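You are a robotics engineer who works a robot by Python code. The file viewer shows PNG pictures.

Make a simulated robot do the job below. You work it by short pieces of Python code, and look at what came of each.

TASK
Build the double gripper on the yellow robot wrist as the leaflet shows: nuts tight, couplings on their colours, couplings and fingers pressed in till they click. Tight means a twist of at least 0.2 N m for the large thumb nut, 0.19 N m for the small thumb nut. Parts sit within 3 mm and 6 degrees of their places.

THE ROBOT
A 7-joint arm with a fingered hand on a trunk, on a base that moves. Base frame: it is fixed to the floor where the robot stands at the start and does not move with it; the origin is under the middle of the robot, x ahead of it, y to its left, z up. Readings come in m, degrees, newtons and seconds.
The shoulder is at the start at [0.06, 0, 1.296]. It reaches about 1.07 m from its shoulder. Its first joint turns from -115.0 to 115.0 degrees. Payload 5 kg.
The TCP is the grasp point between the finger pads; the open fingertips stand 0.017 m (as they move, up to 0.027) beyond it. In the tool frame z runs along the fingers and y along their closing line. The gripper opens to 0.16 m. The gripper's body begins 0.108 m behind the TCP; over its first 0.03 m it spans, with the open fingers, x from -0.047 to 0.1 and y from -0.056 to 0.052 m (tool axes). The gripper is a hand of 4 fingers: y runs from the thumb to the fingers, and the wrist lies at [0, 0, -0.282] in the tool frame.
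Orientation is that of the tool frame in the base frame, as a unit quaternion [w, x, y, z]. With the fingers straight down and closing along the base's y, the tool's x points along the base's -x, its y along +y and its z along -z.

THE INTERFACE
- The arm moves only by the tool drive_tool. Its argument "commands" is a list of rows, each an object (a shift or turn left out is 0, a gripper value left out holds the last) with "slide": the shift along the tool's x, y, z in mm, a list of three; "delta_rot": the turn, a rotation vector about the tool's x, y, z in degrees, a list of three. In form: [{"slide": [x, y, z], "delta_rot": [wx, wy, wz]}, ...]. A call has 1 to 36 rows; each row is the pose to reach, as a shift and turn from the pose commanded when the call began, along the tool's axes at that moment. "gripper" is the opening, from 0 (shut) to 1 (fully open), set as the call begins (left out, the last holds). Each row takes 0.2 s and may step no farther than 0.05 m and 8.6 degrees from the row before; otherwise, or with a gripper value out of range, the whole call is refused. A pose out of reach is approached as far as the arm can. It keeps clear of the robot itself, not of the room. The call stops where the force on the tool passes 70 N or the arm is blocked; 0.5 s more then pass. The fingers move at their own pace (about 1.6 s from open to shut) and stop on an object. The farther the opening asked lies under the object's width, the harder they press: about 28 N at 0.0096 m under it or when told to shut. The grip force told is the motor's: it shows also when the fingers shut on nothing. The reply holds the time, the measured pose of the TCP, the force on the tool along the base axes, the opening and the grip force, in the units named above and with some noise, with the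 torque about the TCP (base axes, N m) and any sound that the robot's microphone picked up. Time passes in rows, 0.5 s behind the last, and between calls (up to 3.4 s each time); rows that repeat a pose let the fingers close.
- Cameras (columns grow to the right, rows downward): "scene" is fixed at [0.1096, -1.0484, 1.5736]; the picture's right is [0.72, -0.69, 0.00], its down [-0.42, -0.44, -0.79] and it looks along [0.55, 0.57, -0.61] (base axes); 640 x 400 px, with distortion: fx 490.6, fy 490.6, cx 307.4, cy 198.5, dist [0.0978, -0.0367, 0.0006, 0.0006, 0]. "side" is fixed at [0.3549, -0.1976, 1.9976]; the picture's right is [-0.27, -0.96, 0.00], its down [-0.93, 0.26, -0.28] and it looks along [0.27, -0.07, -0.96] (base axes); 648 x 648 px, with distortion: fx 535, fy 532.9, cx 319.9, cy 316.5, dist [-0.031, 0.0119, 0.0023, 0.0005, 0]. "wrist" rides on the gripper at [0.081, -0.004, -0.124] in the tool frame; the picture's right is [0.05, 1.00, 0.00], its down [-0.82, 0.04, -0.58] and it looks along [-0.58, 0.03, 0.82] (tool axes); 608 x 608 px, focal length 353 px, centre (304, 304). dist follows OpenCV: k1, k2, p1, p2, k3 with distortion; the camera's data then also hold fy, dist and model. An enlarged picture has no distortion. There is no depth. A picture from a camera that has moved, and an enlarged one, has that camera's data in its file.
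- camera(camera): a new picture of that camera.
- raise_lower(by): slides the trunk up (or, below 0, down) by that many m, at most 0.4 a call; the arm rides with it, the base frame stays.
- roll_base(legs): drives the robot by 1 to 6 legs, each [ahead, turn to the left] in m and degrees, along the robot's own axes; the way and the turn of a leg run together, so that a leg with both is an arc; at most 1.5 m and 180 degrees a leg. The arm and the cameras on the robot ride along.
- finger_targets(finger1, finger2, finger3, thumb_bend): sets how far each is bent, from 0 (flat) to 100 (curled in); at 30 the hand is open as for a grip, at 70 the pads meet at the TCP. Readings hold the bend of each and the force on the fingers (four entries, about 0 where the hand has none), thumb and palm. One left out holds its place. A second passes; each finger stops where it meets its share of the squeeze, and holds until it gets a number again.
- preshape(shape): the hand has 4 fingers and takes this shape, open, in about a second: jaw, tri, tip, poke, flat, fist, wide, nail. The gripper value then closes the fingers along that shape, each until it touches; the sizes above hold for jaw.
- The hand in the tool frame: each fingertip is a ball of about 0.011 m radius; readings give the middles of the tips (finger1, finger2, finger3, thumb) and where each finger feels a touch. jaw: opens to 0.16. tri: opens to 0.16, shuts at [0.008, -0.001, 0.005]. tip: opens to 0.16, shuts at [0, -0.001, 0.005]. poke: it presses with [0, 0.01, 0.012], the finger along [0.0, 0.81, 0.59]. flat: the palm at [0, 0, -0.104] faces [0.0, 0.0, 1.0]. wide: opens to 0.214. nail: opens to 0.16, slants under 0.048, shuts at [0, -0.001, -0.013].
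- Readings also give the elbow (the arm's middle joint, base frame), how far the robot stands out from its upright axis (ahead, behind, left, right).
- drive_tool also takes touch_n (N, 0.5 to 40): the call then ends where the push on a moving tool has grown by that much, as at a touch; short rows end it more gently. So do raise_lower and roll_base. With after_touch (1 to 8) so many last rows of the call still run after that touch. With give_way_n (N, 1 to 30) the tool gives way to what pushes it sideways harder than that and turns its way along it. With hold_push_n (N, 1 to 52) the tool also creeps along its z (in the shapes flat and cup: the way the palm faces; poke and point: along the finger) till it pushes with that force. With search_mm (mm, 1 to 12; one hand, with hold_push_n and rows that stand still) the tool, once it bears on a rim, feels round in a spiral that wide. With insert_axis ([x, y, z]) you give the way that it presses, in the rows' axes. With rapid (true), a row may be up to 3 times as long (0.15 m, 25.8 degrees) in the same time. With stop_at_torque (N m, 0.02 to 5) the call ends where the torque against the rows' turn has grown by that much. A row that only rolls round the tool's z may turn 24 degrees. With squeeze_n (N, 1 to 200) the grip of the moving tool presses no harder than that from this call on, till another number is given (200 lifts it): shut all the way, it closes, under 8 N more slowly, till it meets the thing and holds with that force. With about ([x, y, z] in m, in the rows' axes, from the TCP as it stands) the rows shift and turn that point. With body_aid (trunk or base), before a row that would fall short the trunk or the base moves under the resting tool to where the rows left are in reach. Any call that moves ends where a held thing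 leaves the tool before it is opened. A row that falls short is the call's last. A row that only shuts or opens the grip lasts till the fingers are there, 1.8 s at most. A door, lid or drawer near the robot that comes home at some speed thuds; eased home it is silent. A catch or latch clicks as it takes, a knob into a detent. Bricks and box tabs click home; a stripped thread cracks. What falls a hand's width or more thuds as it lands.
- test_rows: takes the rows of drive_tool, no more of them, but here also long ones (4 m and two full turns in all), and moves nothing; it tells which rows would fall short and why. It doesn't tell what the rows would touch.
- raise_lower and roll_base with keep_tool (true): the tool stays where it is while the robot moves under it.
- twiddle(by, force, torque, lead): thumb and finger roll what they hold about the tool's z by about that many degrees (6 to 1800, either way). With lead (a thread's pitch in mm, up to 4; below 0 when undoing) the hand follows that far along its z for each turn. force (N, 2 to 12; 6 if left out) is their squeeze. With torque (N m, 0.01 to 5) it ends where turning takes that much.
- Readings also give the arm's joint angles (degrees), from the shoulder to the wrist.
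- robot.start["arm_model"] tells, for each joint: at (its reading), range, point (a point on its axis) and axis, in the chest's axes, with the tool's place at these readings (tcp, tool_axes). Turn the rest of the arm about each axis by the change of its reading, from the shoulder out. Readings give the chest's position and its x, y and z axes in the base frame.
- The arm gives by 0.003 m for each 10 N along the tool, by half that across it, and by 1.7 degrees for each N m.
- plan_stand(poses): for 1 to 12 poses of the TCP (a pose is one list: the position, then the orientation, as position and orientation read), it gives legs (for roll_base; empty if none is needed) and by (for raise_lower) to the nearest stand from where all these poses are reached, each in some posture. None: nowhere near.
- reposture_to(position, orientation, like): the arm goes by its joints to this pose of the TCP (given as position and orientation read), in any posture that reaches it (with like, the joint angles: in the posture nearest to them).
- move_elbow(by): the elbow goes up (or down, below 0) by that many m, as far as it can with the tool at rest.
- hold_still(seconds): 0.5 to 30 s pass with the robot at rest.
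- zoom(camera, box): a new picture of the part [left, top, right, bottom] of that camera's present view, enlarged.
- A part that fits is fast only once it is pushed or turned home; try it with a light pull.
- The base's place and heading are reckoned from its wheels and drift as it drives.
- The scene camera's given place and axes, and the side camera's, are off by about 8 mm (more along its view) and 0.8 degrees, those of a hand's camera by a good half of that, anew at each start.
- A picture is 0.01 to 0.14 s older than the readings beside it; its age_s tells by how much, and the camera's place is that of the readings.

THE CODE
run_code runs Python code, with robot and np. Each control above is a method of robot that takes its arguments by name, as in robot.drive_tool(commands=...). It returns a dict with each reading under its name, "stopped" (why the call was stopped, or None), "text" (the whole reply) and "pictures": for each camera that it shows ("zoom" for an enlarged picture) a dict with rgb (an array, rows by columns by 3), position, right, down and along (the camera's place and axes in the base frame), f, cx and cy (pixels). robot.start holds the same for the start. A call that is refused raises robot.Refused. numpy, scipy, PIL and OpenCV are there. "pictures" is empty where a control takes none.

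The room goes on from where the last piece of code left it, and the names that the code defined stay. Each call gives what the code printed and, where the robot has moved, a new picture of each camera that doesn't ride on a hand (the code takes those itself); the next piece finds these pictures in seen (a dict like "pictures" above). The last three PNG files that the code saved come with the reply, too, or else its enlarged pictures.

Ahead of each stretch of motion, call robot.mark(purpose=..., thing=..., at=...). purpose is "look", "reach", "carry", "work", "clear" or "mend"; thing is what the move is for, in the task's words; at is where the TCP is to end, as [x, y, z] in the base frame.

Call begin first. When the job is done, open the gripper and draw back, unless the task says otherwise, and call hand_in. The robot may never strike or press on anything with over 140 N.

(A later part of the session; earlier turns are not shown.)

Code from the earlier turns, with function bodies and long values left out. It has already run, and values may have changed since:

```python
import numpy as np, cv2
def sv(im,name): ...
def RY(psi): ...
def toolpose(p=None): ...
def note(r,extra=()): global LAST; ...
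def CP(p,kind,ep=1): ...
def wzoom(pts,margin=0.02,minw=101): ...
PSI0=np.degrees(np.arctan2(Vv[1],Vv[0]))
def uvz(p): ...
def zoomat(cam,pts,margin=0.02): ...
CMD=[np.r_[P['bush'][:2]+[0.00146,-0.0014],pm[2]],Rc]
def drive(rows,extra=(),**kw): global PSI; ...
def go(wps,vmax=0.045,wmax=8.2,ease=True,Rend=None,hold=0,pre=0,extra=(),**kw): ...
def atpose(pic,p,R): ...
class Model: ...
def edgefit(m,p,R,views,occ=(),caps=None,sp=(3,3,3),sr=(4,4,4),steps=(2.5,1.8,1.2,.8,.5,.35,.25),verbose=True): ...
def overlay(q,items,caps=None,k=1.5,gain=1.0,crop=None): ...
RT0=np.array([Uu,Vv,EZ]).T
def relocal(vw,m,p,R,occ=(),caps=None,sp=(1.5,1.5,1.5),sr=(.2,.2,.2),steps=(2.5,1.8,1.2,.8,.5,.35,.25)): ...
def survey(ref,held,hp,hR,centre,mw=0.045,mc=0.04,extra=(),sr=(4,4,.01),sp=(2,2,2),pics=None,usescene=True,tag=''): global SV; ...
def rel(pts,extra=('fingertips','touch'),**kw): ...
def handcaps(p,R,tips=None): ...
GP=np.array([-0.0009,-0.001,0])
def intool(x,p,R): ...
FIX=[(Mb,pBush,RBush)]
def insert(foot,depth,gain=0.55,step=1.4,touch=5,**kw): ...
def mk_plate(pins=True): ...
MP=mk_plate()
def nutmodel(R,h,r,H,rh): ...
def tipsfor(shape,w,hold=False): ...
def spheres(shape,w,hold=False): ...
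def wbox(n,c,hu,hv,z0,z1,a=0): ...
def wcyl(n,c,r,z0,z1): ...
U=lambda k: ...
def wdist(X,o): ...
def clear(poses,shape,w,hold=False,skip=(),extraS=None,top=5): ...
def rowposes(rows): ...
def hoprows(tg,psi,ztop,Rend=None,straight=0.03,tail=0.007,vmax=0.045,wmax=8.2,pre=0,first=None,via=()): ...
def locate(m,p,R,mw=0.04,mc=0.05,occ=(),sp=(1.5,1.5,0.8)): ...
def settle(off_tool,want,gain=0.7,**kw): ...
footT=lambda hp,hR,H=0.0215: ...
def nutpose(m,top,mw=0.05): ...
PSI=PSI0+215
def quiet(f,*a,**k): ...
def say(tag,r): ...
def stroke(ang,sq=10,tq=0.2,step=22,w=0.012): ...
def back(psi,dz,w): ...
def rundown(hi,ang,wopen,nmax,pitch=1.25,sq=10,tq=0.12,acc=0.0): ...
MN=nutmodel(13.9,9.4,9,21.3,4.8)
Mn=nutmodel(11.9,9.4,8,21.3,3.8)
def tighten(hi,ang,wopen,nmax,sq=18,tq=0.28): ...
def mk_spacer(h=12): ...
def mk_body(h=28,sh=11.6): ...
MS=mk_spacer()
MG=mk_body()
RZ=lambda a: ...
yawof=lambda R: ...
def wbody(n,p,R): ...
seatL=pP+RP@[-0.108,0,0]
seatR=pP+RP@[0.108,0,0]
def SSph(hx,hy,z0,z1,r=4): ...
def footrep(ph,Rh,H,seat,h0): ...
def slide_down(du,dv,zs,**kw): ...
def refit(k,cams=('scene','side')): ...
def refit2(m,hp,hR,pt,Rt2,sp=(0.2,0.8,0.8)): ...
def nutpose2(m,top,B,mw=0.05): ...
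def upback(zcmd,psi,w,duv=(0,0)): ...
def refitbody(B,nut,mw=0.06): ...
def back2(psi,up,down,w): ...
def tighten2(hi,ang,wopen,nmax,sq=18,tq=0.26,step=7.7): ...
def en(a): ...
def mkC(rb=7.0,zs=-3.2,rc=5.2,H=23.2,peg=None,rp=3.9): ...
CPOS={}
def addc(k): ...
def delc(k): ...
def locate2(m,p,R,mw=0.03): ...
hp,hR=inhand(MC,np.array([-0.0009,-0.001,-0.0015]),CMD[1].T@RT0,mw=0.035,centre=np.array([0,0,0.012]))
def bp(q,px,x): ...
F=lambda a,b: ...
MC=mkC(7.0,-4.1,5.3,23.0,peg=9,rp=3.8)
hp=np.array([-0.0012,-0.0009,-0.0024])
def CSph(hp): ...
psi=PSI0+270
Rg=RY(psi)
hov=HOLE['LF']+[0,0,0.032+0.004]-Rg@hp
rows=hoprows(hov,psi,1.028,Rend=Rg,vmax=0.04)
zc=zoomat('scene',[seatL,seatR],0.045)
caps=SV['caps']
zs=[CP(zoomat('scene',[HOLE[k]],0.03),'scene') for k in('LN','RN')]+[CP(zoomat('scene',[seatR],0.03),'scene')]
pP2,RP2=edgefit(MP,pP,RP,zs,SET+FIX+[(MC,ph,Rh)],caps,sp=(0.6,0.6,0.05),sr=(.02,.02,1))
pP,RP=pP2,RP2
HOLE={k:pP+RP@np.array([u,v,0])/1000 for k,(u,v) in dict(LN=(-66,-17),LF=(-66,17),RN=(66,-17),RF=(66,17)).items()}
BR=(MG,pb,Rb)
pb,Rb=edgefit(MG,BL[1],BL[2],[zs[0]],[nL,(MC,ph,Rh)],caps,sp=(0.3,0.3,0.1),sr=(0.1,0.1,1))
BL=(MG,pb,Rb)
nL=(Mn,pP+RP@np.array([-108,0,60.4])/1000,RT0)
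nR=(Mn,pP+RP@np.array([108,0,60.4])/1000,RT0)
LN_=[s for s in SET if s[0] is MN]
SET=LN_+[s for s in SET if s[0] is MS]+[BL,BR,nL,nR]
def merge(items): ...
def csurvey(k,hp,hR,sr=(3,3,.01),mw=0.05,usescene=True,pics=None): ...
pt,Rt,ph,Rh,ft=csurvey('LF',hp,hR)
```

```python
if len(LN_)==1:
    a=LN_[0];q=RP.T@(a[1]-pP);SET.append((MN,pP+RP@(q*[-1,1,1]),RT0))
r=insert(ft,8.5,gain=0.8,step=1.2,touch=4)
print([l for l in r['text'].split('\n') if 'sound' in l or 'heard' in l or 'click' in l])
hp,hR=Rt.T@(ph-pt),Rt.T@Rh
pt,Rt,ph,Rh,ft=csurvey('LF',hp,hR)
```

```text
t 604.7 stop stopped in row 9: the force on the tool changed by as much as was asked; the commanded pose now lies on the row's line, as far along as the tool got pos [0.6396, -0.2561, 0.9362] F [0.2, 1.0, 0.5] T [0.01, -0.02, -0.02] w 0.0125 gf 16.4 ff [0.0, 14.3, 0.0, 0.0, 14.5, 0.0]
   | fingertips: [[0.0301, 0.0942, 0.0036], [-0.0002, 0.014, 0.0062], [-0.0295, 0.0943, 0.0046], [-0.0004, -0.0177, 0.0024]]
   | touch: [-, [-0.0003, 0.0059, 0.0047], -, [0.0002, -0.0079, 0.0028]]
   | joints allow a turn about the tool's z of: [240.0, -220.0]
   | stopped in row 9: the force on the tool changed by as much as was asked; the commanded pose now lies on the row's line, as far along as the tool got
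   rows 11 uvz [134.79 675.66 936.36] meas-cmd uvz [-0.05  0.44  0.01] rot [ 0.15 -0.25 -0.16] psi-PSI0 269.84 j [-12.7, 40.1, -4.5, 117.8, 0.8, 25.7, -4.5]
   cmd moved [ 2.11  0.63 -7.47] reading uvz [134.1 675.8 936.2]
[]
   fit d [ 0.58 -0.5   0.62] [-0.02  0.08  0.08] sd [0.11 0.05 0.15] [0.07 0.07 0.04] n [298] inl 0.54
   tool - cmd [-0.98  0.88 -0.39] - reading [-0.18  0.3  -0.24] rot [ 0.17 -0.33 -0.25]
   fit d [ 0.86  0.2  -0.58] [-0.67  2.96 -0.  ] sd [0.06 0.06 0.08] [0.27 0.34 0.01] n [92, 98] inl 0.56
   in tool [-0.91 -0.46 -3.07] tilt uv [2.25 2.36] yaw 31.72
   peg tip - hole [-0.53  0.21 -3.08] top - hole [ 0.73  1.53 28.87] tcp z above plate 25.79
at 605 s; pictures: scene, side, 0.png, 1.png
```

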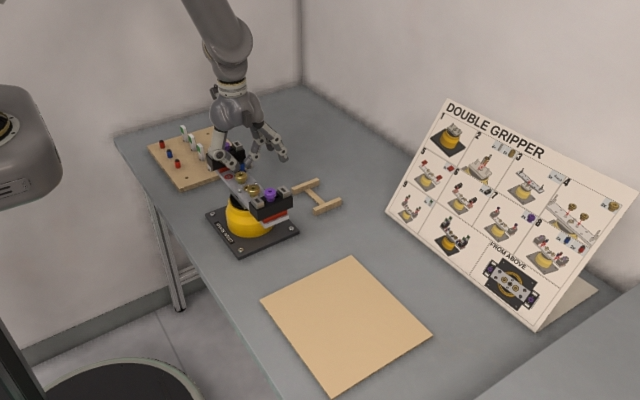

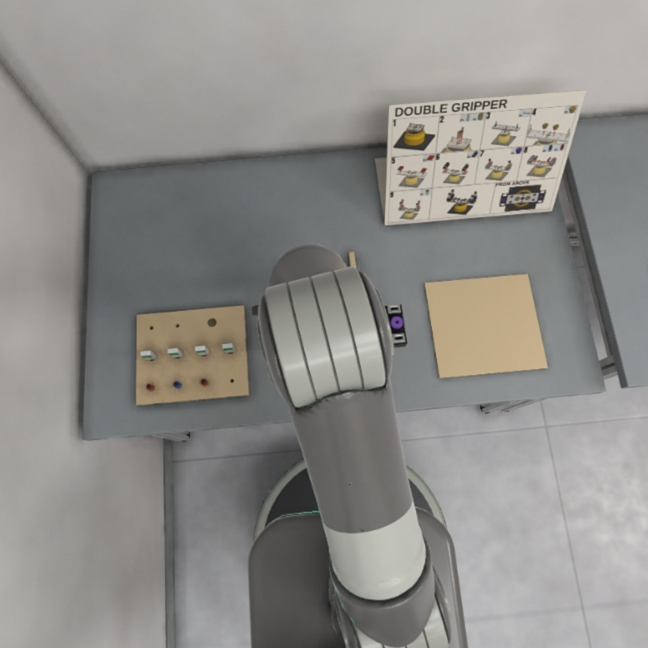

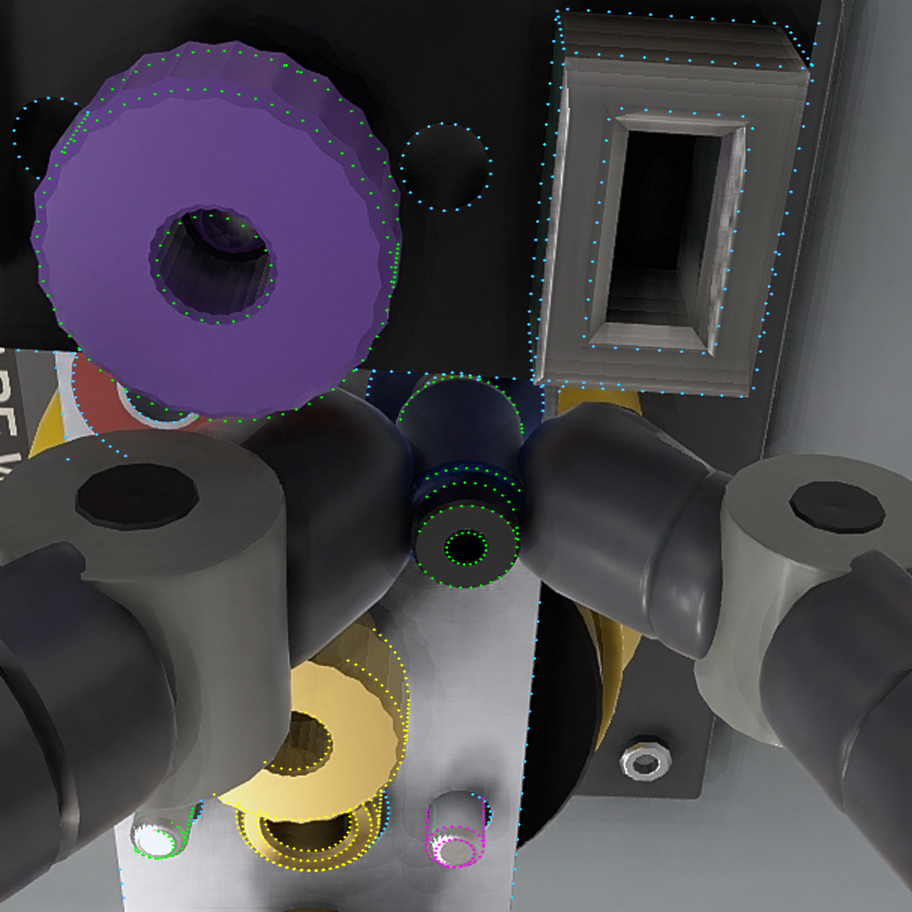

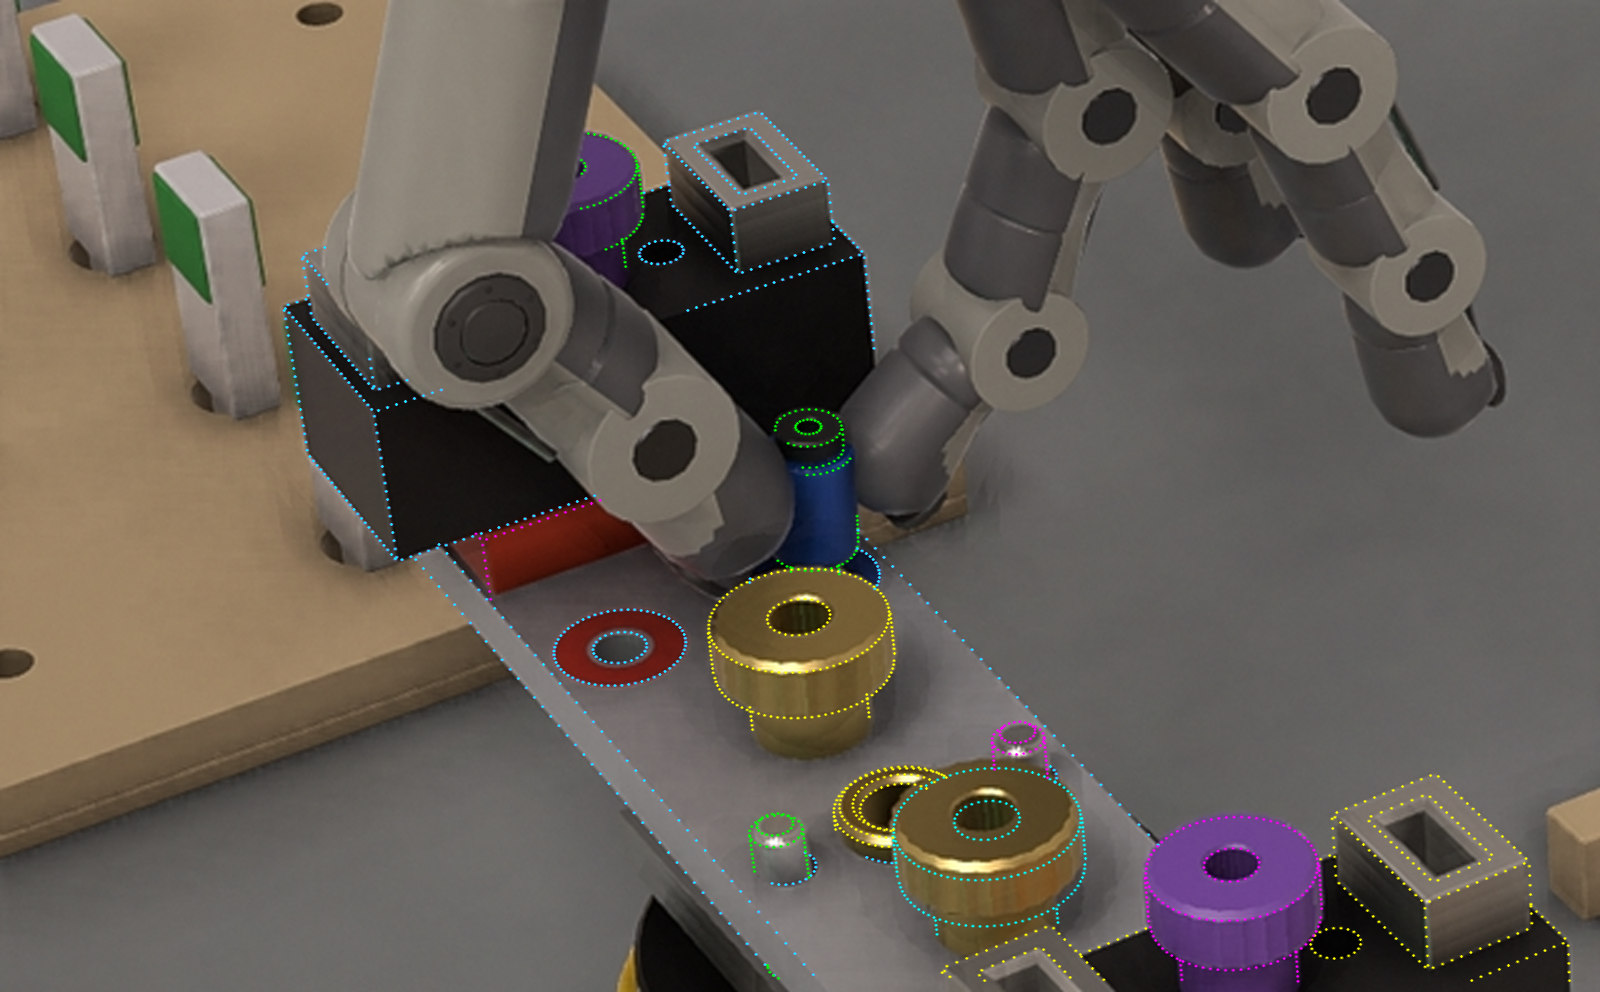

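```python
def snd(r): return [l for l in r['text'].split('\n') if any(w in l for w in('sound','heard','click','crack','thud'))]
r=rel([(-0.5,-1.1,-0.2)]+[(-0.5,-1.1,-z) for z in (1,2,3,4,5,6,7,8,9)],touch_n=12,squeeze_n=24)
print(snd(r))
hp,hR=Rt.T@(ph-pt),Rt.T@Rh
pt,Rt,ph,Rh,ft=csurvey('LF',hp,hR)
```

```text
t 607.1 stop None pos [0.639, -0.256, 0.9287] F [0.9, -1.1, 8.9] T [-0.01, -0.05, 0.0] w 0.0124 gf 23.6 ff [0.0, 23.0, 0.0, 0.0, 22.5, 0.0]
   | fingertips: [[0.0304, 0.0944, 0.0034], [0.0007, 0.0135, 0.0049], [-0.0307, 0.0944, 0.004], [-0.0005, -0.0175, 0.0019]]
   | touch: [-, [-0.0001, 0.007, 0.0048], -, [-0.0005, -0.0075, 0.0028]]
   | joints allow a turn about the tool's z of: [240.0, -220.0]
   | heard: snap
   rows 10 uvz [132.57 675.9  928.88] meas-cmd uvz [-1.78  1.78  1.52] rot [ 0.3  -0.25 -0.21] psi-PSI0 269.79 j [-12.7, 40.9, -4.3, 117.8, 1.1, 24.6, -4.1]
   cmd moved [-0.5 -1.1 -9. ] reading uvz [134.1 675.2 928.7]
['heard: snap']
   fit d [ 0.6  -0.73 -0.71] [ 0.13  0.12 -0.07] sd [0.23 0.07 0.26] [0.1  0.11 0.05] n [102] inl 0.76
   tool - cmd [-0.8   1.23  1.59] - reading [-0.52  0.16  0.24] rot [ 0.17 -0.37 -0.15]
   fit d [-0.25  0.74  1.27] [ 0.73 -1.84 -0.  ] sd [0.06 0.05 0.08] [0.79 0.69 0.01] n [76, 80] inl 0.66
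   in tool [-0.36  0.09 -4.35] tilt uv [1.03 0.78] yaw 31.83
   peg tip - hole [-0.72  0.9  -8.87] top - hole [-0.15  1.34 23.12] tcp z above plate 18.77
at 607 s; pictures: scene, side, 0.png, 1.png
```

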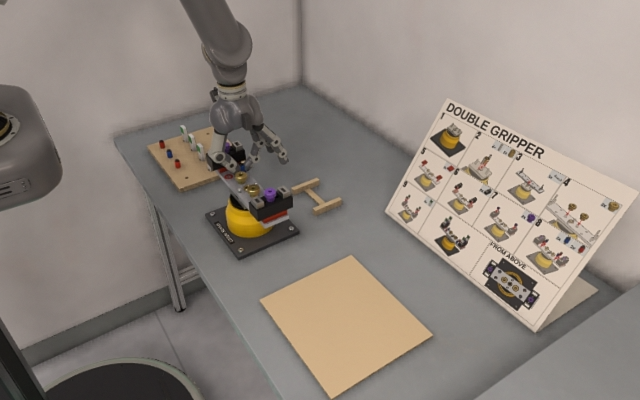

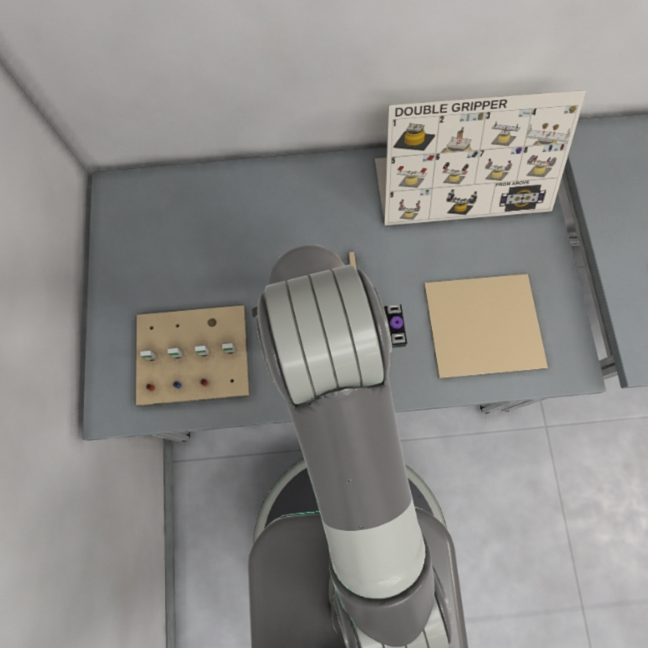

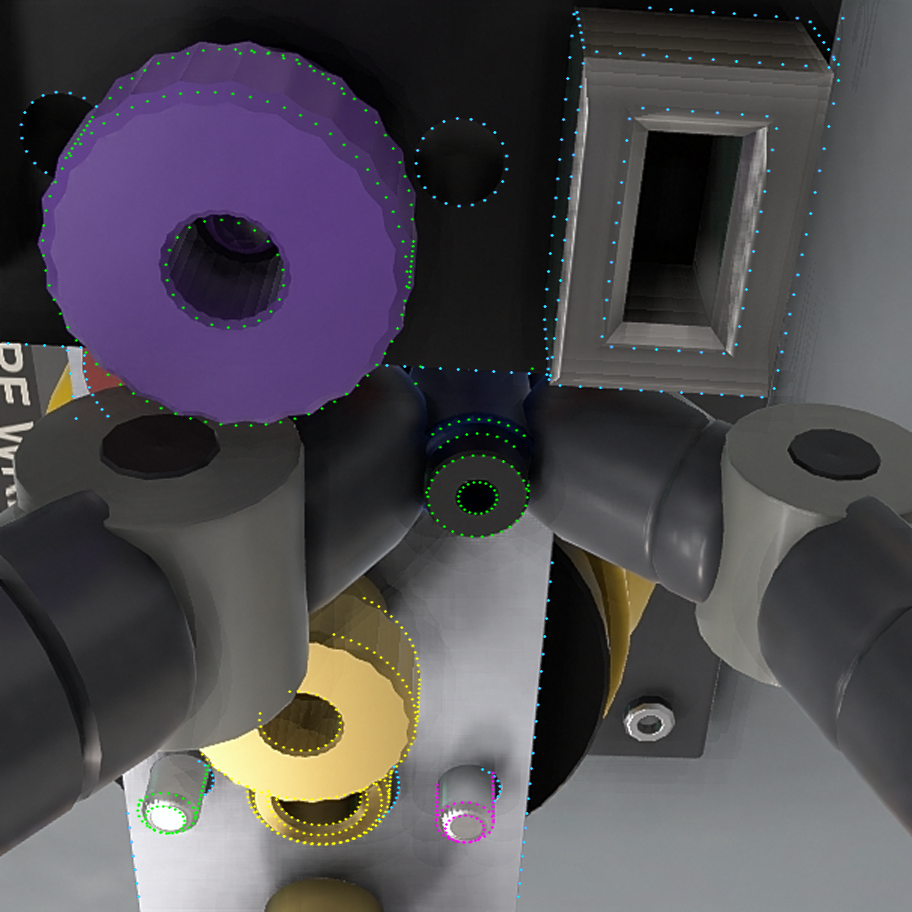

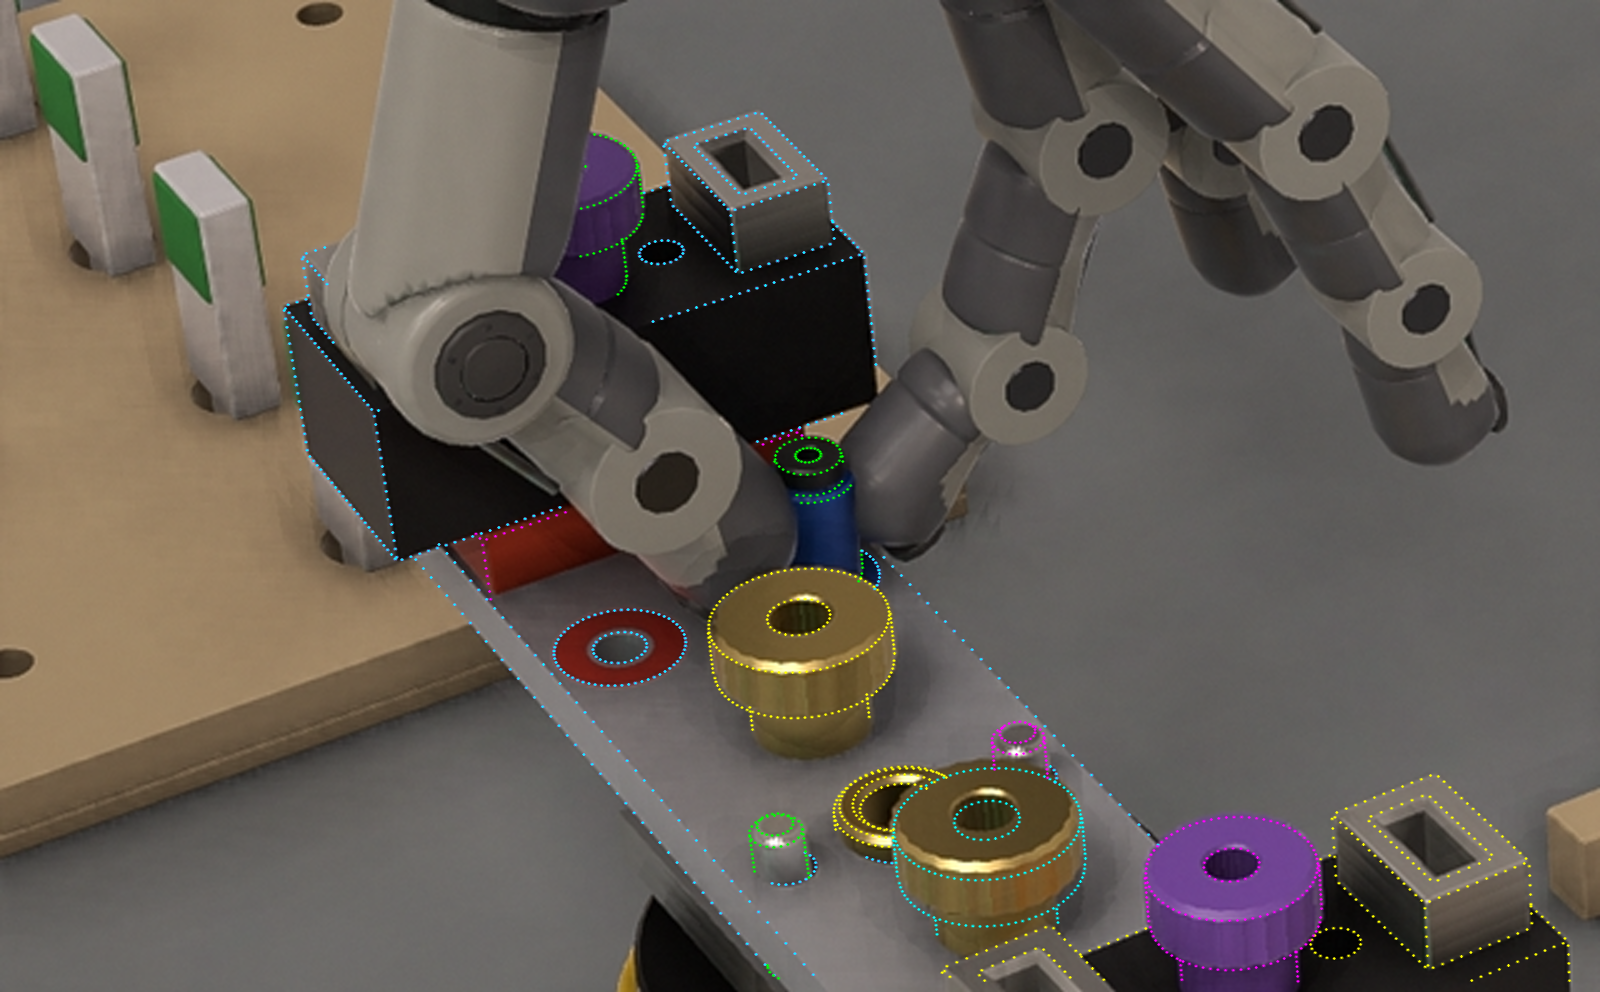

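```python
robot.mark(purpose='work',thing='blue coupling',at=[float(x) for x in CMD[0]+[0,0,0.004]])
r=rel([(0,0.3,2.2),(0,0.5,3.9),(0,0.5,3.9),(0,0.5,3.9)],extra=('mean force','touch'))
print(snd(r))
hp,hR=Rt.T@(ph-pt),Rt.T@Rh
pt,Rt,ph,Rh,ft=csurvey('LF',hp,hR)
```

```text
t 608.0 stop None pos [0.6389, -0.2559, 0.9291] F [1.3, -2.4, 0.0] T [-0.01, -0.04, 0.03] w 0.0123 gf 24.1 ff [0.0, 22.3, 0.0, 0.0, 20.2, 0.1]
   | mean force: [2.0, -1.77, 0.34]
   | touch: [-, [-0.0001, 0.0069, 0.0055], -, [0.0001, -0.0065, 0.0024]]
   | joints allow a turn about the tool's z of: [240.0, -220.0]
   rows 4 uvz [132.41 675.79 929.3 ] meas-cmd uvz [-1.94  1.17 -1.95] rot [ 0.23 -0.27 -0.23] psi-PSI0 269.77 j [-12.8, 40.8, -4.4, 117.9, 1.1, 24.7, -4.1]
   cmd moved [-0.   0.5  3.9] reading uvz [134.  675.1 929.1]
[]
   fit d [ 1.28 -0.48  0.39] [ 0.03 -0.01 -0.07] sd [0.13 0.05 0.16] [0.08 0.08 0.04] n [276] inl 0.57
   tool - cmd [-1.48  0.64 -1.06] - reading [-1.12  0.19  1.09] rot [ 0.21 -0.26 -0.16]
   fit d [ 0.39 -0.4  -1.25] [-1.32 -1.4  -0.  ] sd [0.07 0.06 0.09] [0.61 0.66 0.01] n [71, 75] inl 0.58
   in tool [-0.87 -0.06 -3.09] tilt uv [-0.75  1.13] yaw 31.83
   peg tip - hole [ 0.12  0.46 -8.88] top - hole [-0.3   1.09 23.11] tcp z above plate 20.02
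at 608 s; pictures: scene, side, 0.png, 1.png
```

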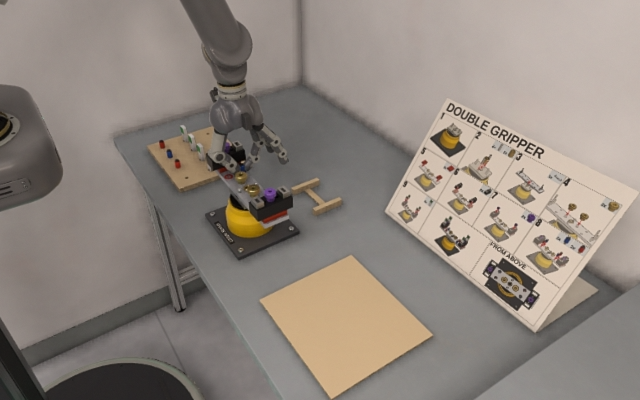

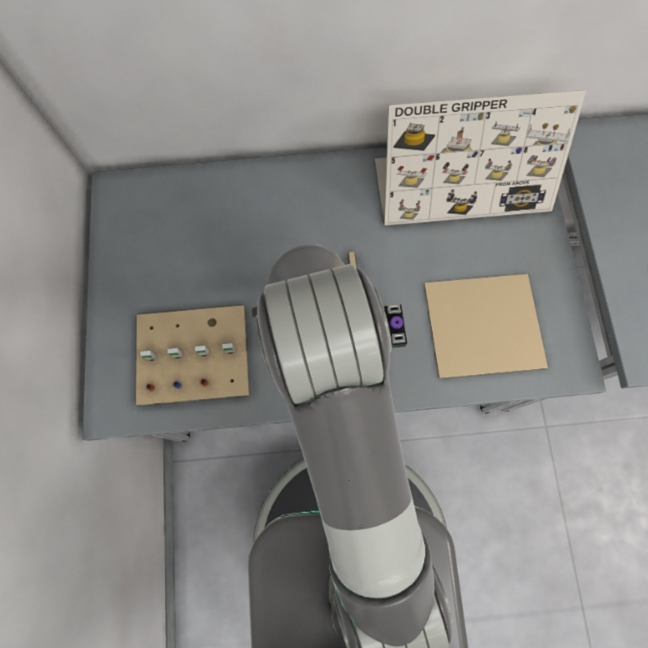

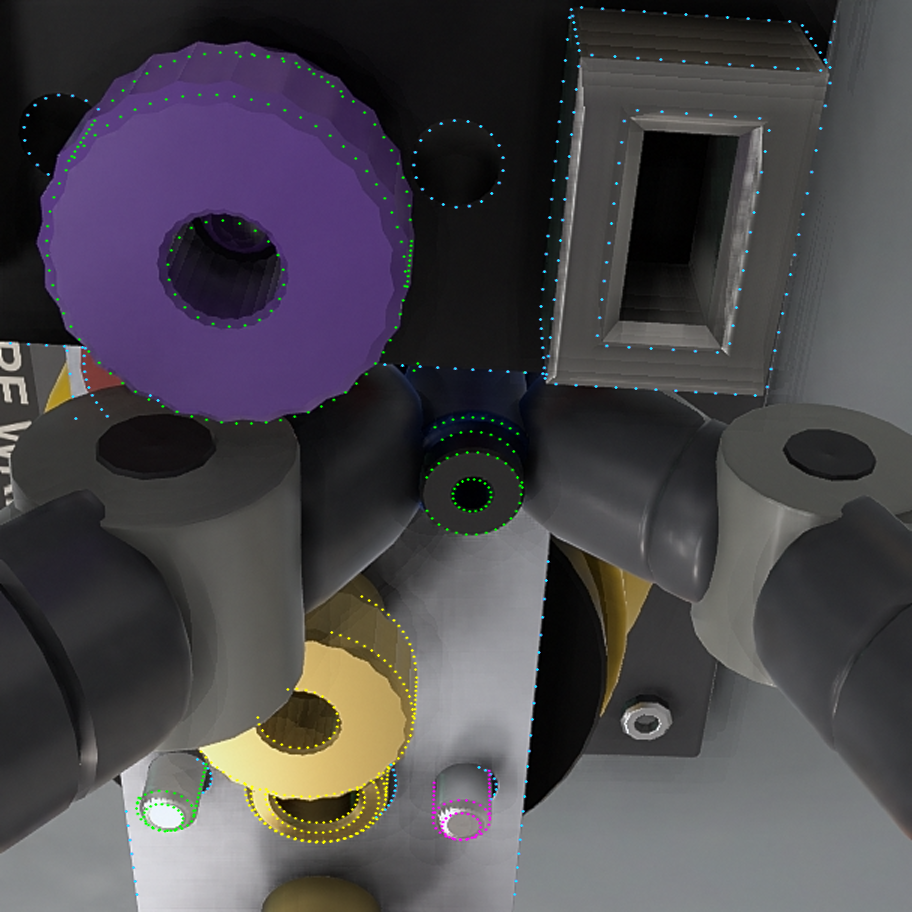

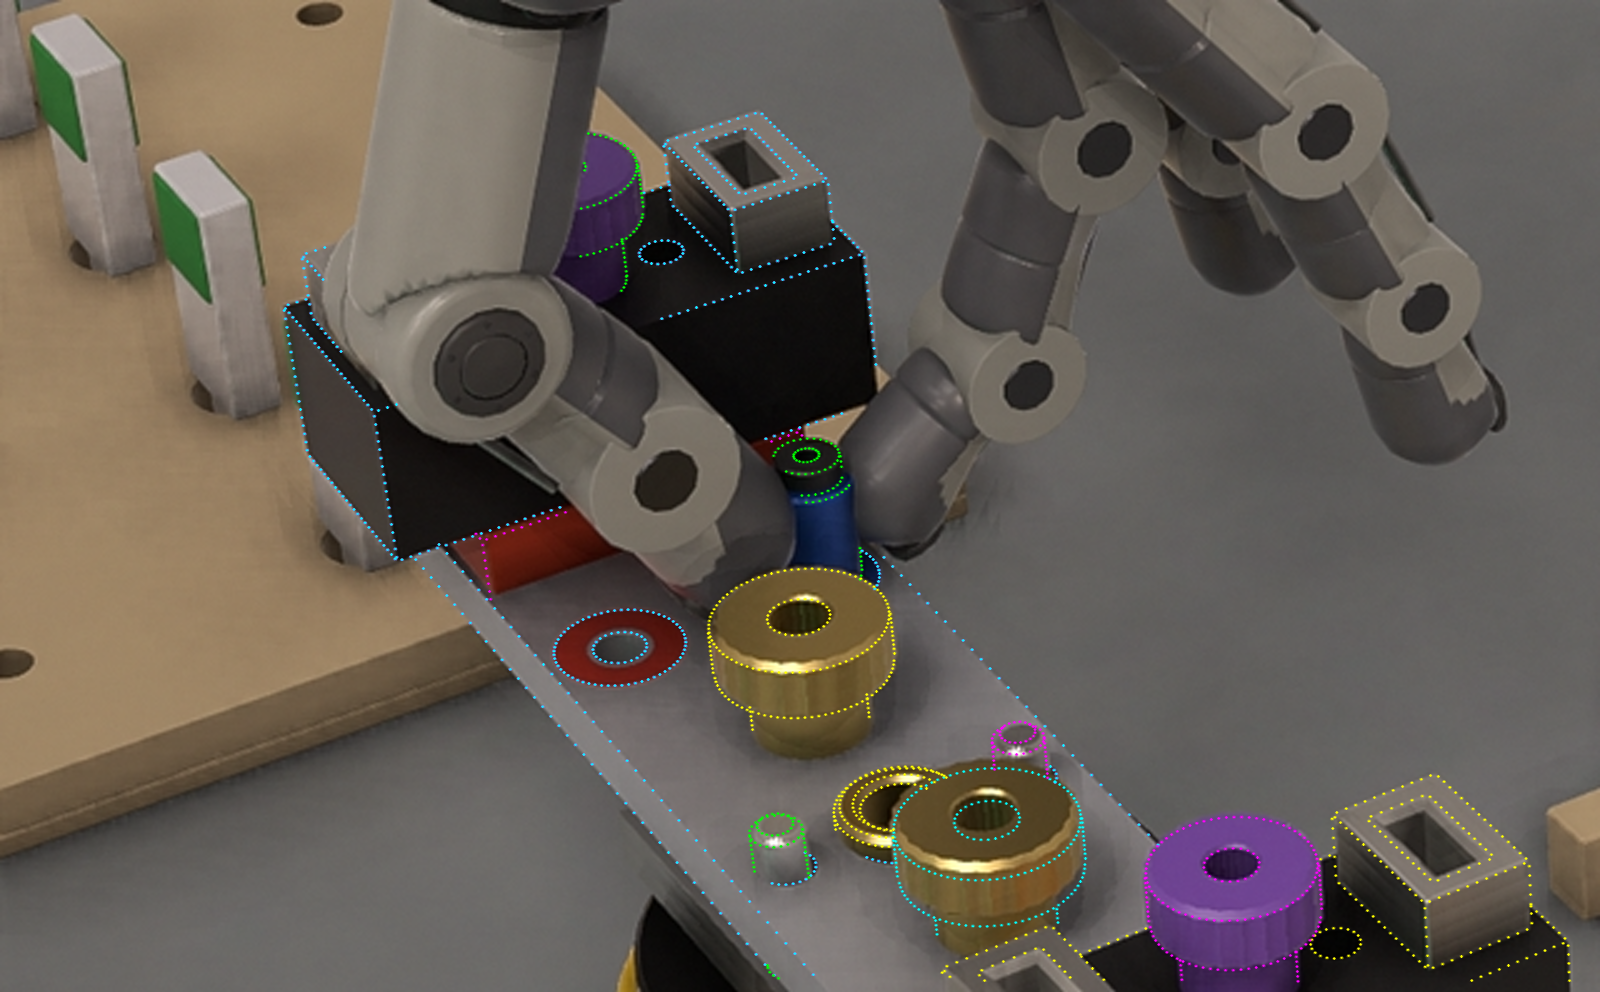

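```python
r=rel([(0.4,0.3,1.6)]*3,extra=('mean force','touch'))
print(snd(r))
hp,hR=Rt.T@(ph-pt),Rt.T@Rh
pt,Rt,ph,Rh,ft=quiet(csurvey,'LF',hp,hR);print((uvz(ph-HOLE['LF'])*1000).round(2))
import os
for f in('0.png','1.png'): os.remove(f)
```

```text
t 608.7 stop None pos [0.6402, -0.2552, 0.9292] F [1.6, -0.1, -4.8] T [0.0, -0.1, 0.0] w 0.0121 gf 23.9 ff [0.0, 20.8, 0.0, 0.0, 18.7, 0.0]
   | mean force: [1.9, -0.03, -4.09]
   | touch: [-, [0.0004, 0.0069, 0.0049], -, [-0.0005, -0.008, 0.003]]
   | joints allow a turn about the tool's z of: [240.0, -220.0]
   rows 3 uvz [133.05 676.37 929.7 ] meas-cmd uvz [-1.69  1.45 -3.15] rot [ 0.22 -0.2  -0.2 ] psi-PSI0 269.8 j [-12.7, 40.7, -4.3, 118.0, 1.1, 24.7, -4.2]
   cmd moved [0.4 0.3 1.6] reading uvz [133.1 676.2 929.2]
[]
[ 0.32  1.14 22.84]
at 609 s; pictures: scene, side, 1362_zoom.png, 1363_zoom.png
```

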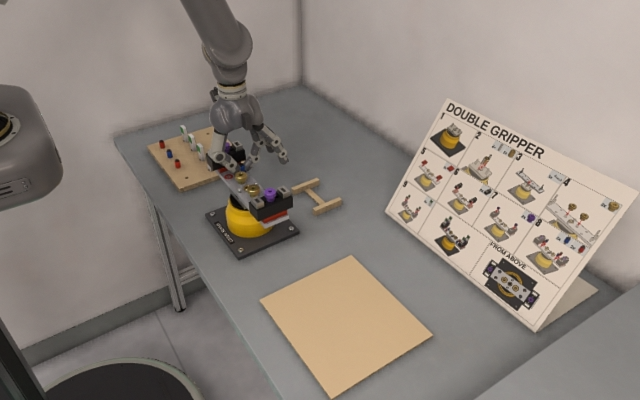

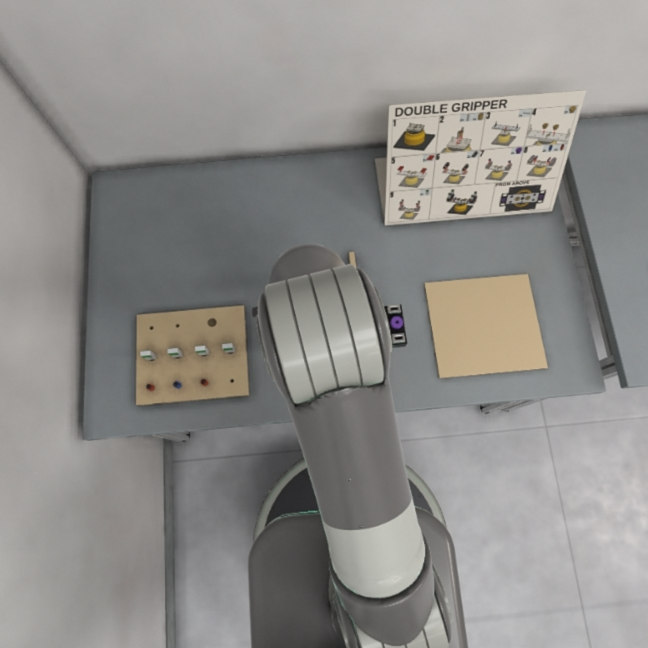

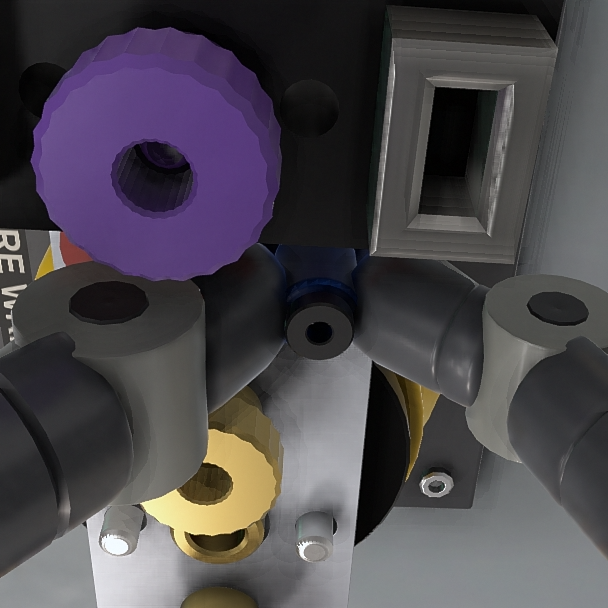

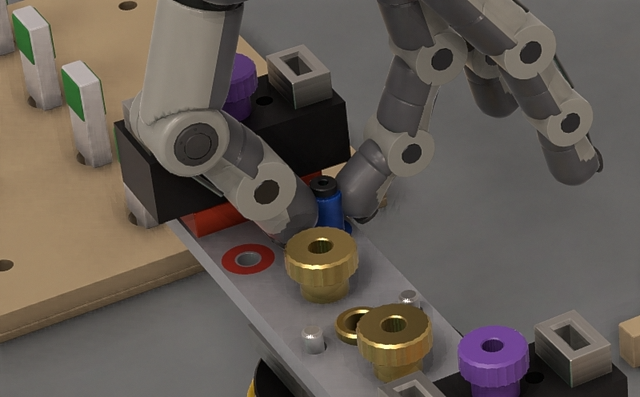

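```python
def setc(k,ph=None):
    addc(k);SET.append((MC0,HOLE[k]+[0,0,0.023],RT0))
MC0=mkC(7.0,-4.1,5.3,23.0)
setc('LF')
up_=CMD[0]+[0,0,0.045]
robot.mark(purpose='clear',thing='blue coupling',at=[float(x) for x in up_])
r=go([(up_,PSI)],vmax=0.02,pre=1,gripper=0.027/0.16,squeeze_n=16)
n='c3'
for ps in (180,185,190,195,265,270):
    Rg=RY(PSI0+ps);pos=CPOS[n]+[0,0,-0.0015]-Rg@GP
    print(ps,clear([(pos,Rg)],'tip',0.014,hold=True,skip=(n,'board'),top=1),clear([(pos,Rg)],'tip',0.027,hold=False,skip=(n,'board'),top=1))
zc=zoomat('scene',[CPOS[n]],0.02);vc=CP(zc,'scene')
p,R=edgefit(MC0,CPOS[n],RT0,[vc],[],handcaps(*toolpose()),sp=(1.5,1.5,0.05),sr=(.01,.01,.01))
sv(overlay(vc,[(MC0,p,R)],[],k=2),'0.png')
```

```text
t 611.8 stop None pos [0.639, -0.2556, 0.9758] F [-0.7, 1.0, 0.0] T [0.01, 0.01, 0.01] w 0.0274 gf 0.1 ff [0.1, 0.0, 0.0, 0.0, 0.0, 0.0]
   | joints allow a turn about the tool's z of: [260.0, -210.0]
   rows 7 uvz [133.6  674.88 977.55] meas-cmd uvz [-1.14 -0.04 -0.3 ] rot [ 0.13 -0.24 -0.17] psi-PSI0 269.83 j [-13.6, 34.5, -5.4, 119.0, -1.3, 30.9, -5.1]
180 [('c2', (12.2, 'th1', 0))] [('c2', (7.1, 'th1', 0))]
185 [('c2', (12.3, 'th1', 0))] [('c2', (7.2, 'th1', 0))]
190 [('f4', (8.7, 'f11', 0))] [('c2', (7.8, 'th1', 0))]
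195 [('f4', (0.5, 'f11', 0))] [('c2', (8.8, 'th1', 0))]
265 [('f3', (6.3, 'f21', 0))] [('f3', (1.1, 'f21', 0))]
270 [('f3', (6.2, 'f21', 0))] [('f3', (1.0, 'f21', 0))]
   fit d [ 0.04 -0.02 -0.  ] [0. 0. 0.] sd [0.19 0.09 0.05] [0.01 0.01 0.01] n [170] inl 0.72
at 612 s; pictures: scene, side, 0.png
```

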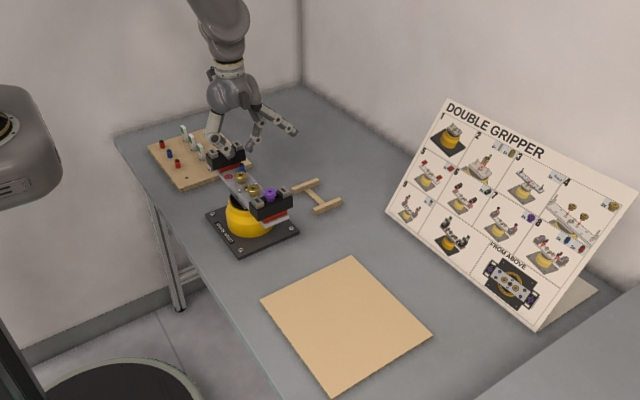

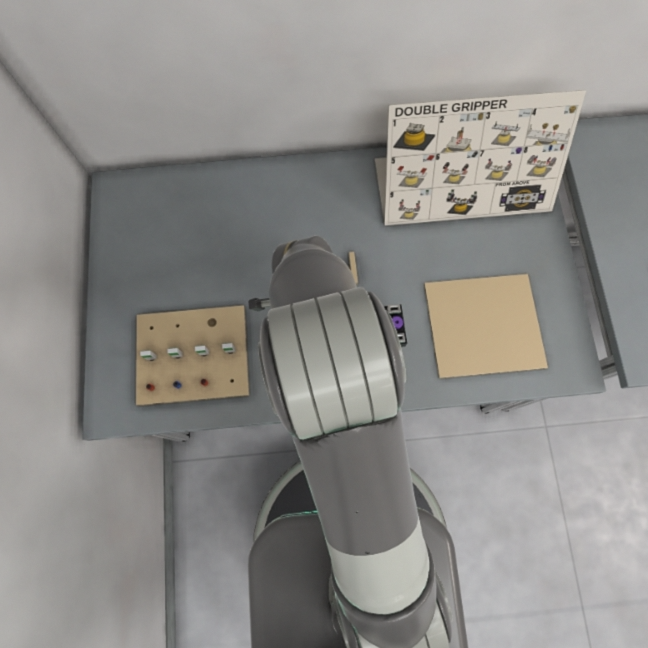

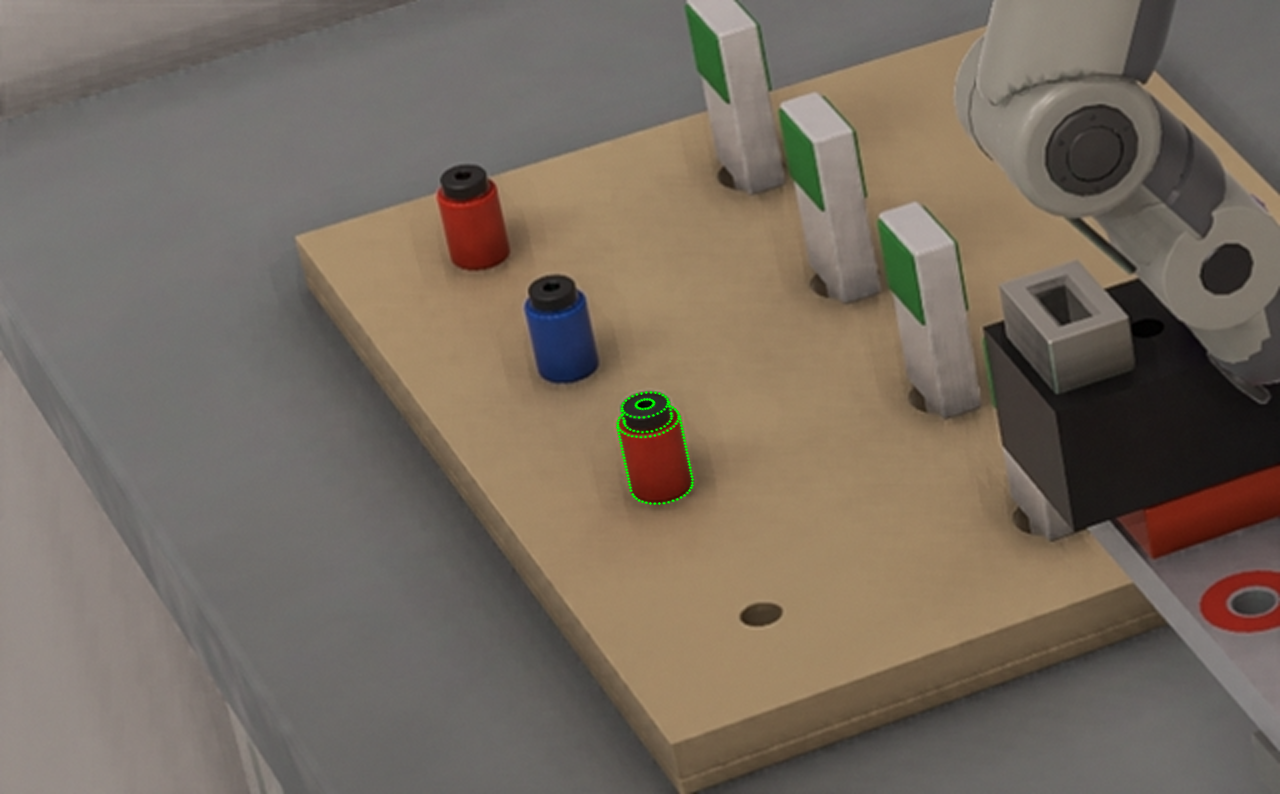

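```python
psi=PSI0+182;Rg=RY(psi)
tg=CPOS[n]+[0,0,-0.0005]-Rg@GP;hov=tg+[0,0,0.007]
rows=hoprows(hov,psi,1.02,Rend=Rg)
c2=clear(rowposes(rows),'tip',0.027,top=6);print(len(rows),c2)
t=robot.test_rows(commands=rows)['text'][:40];print(t)
if c2[1][1][0]>7 and t.startswith('every'):
    robot.mark(purpose='reach',thing='red coupling',at=[float(x) for x in tg])
    r=drive(rows,('fingertips',))
    locate2(MC0,CPOS[n],RT0)
```

```text
20 [('c3', (4.4, 'th0', 60)), ('board', (10.1, 'nail1', 60)), ('c2', (11.6, 'th0', 60)), ('nL', (17.0, 'th0', 4)), ('bLsF', (21.2, 'f20', 0)), ('bL', (21.3, 'th0', 0))]
every row is in reach
fingertips at the 
t 616.1 stop None pos [0.6103, -0.0002, 0.8416] F [0.2, -0.3, -0.2] T [0.0, -0.01, 0.0] w 0.0274 gf 0.1 ff [0.0, 0.1, 0.0, 0.0, 0.0, 0.0]
   | fingertips: [[0.0302, 0.1243, -0.0144], [-0.0001, 0.0247, 0.0061], [-0.0304, 0.124, -0.015], [-0.0008, -0.0263, 0.0036]]
   | joints allow a turn about the tool's z of: [120.0, -340.0]
   rows 20 uvz [-110.73  600.08  841.62] meas-cmd uvz [-0.81  2.95 -2.16] rot [-0.15 -0.1  -0.3 ] psi-PSI0 181.7 j [-53.6, 56.2, -16.0, 107.9, 32.5, 24.8, 89.0]
   sz 0.05 part in tool [-4.5   0.41  5.66] tool-cmd [-1.53  3.58 -0.87]
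   sz 1.0 part in tool [-3.48  0.36  3.92] tool-cmd [-1.44  2.55 -2.6 ]
at 616 s; pictures: scene, side, 0.png
```

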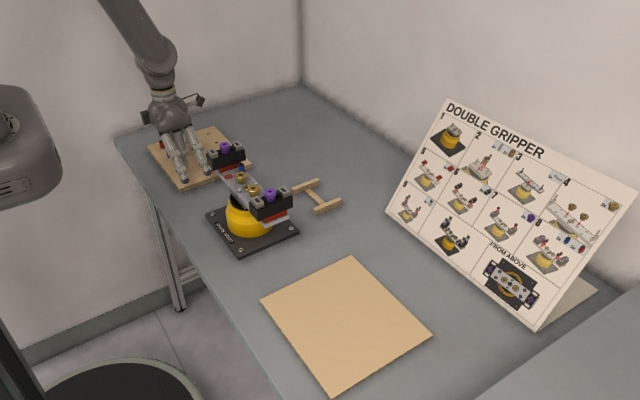

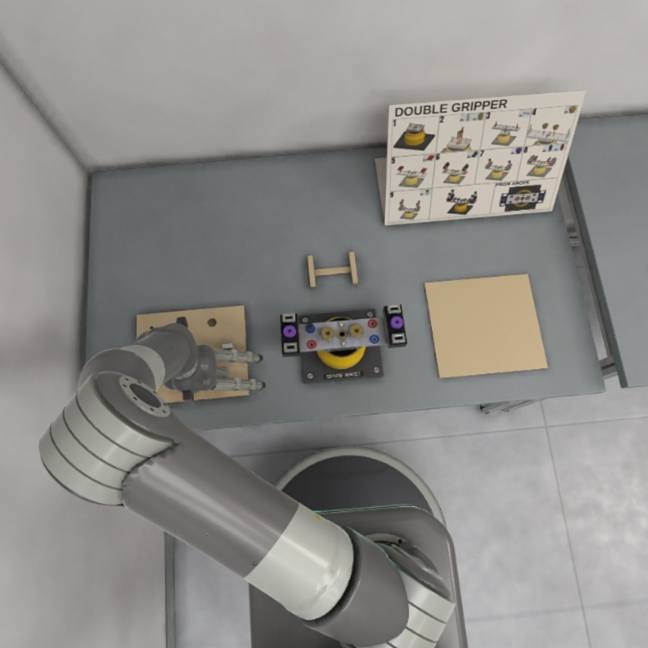

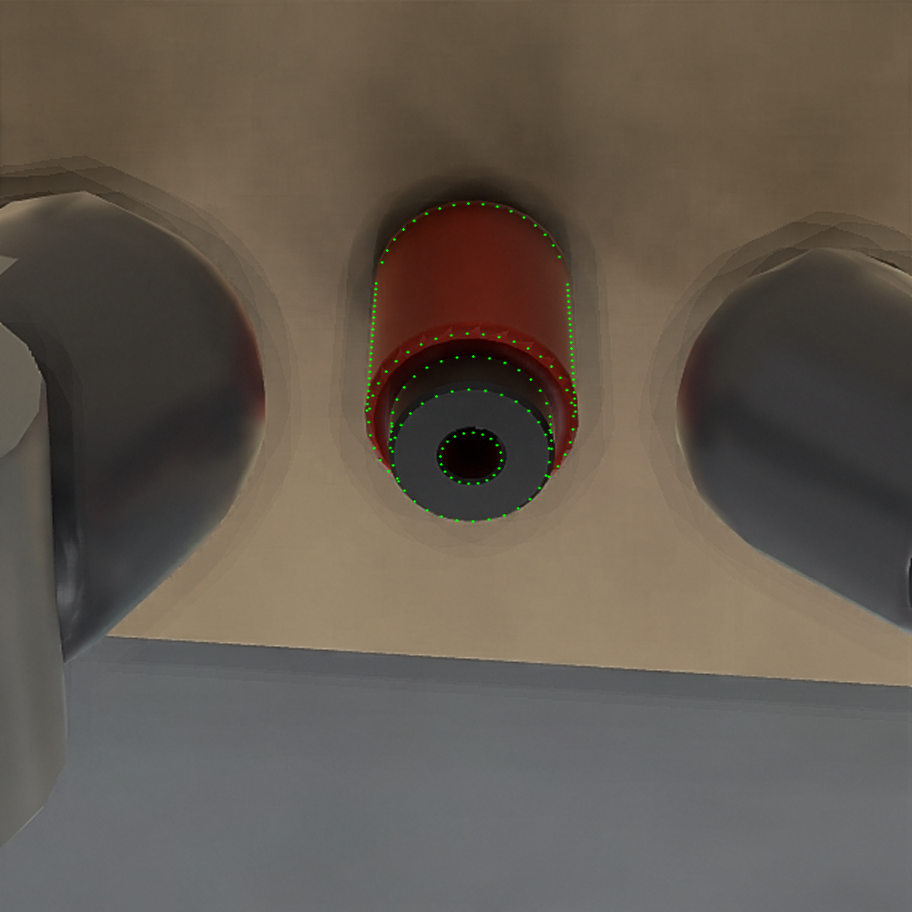

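```python
r=drive([dict(slide=[-2.0,0.8,3.2]),dict(slide=[-2.9,1.1,5.8])],('touch',))
def locate2(m,p,R,mw=0.03,save=True):
    pt=0.5*(CMD[0]+np.array(LAST['position'])+[0,0,0.0005]);z=wzoom([p],mw);Rt=toolpose(z)[1]
    vw=atpose(z,pt,Rt);caps=handcaps(pt,Rt);o=[]
    for sz in (0.05,1.0):
        vw2,f,D=quiet(relocal,vw,m,p,R,(),caps,sp=(1.5,1.5,sz));pt2=f(pt);Rt2=D@Rt;o.append(Rt2.T@(p-pt2)*1000)
        print('   sz',sz,'part in tool',o[-1].round(2),'tool-cmd',(uvz(pt2-CMD[0])*1000).round(2))
    if save: sv(overlay(vw2,[(m,p,R)],caps),'0.png')
    print('   mean',np.mean(o,0).round(2));return np.mean(o,0)
o=locate2(MC0,CPOS[n],RT0)
```

```text
t 616.8 stop None pos [0.6071, -0.0003, 0.8363] F [-0.1, -0.2, -1.0] T [0.0, 0.03, 0.02] w 0.0274 gf 0.0 ff [0.1, 0.0, 0.0, 0.1, 0.0, 0.0]
   | joints allow a turn about the tool's z of: [120.0, -340.0]
   rows 2 uvz [-110.22  597.06  837.59] meas-cmd uvz [-1.5   2.79 -0.39] rot [-0.26 -0.13 -0.28] psi-PSI0 181.72 j [-53.3, 56.7, -15.4, 108.2, 33.2, 23.8, 88.9]
   sz 0.05 part in tool [-1.02 -0.49  0.11] tool-cmd [-1.71  2.95 -0.6 ]
   sz 1.0 part in tool [-0.09 -0.5  -1.63] tool-cmd [-1.66  2.01 -2.33]
   mean [-0.55 -0.49 -0.76]
at 617 s; pictures: scene, side, 0.png
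```

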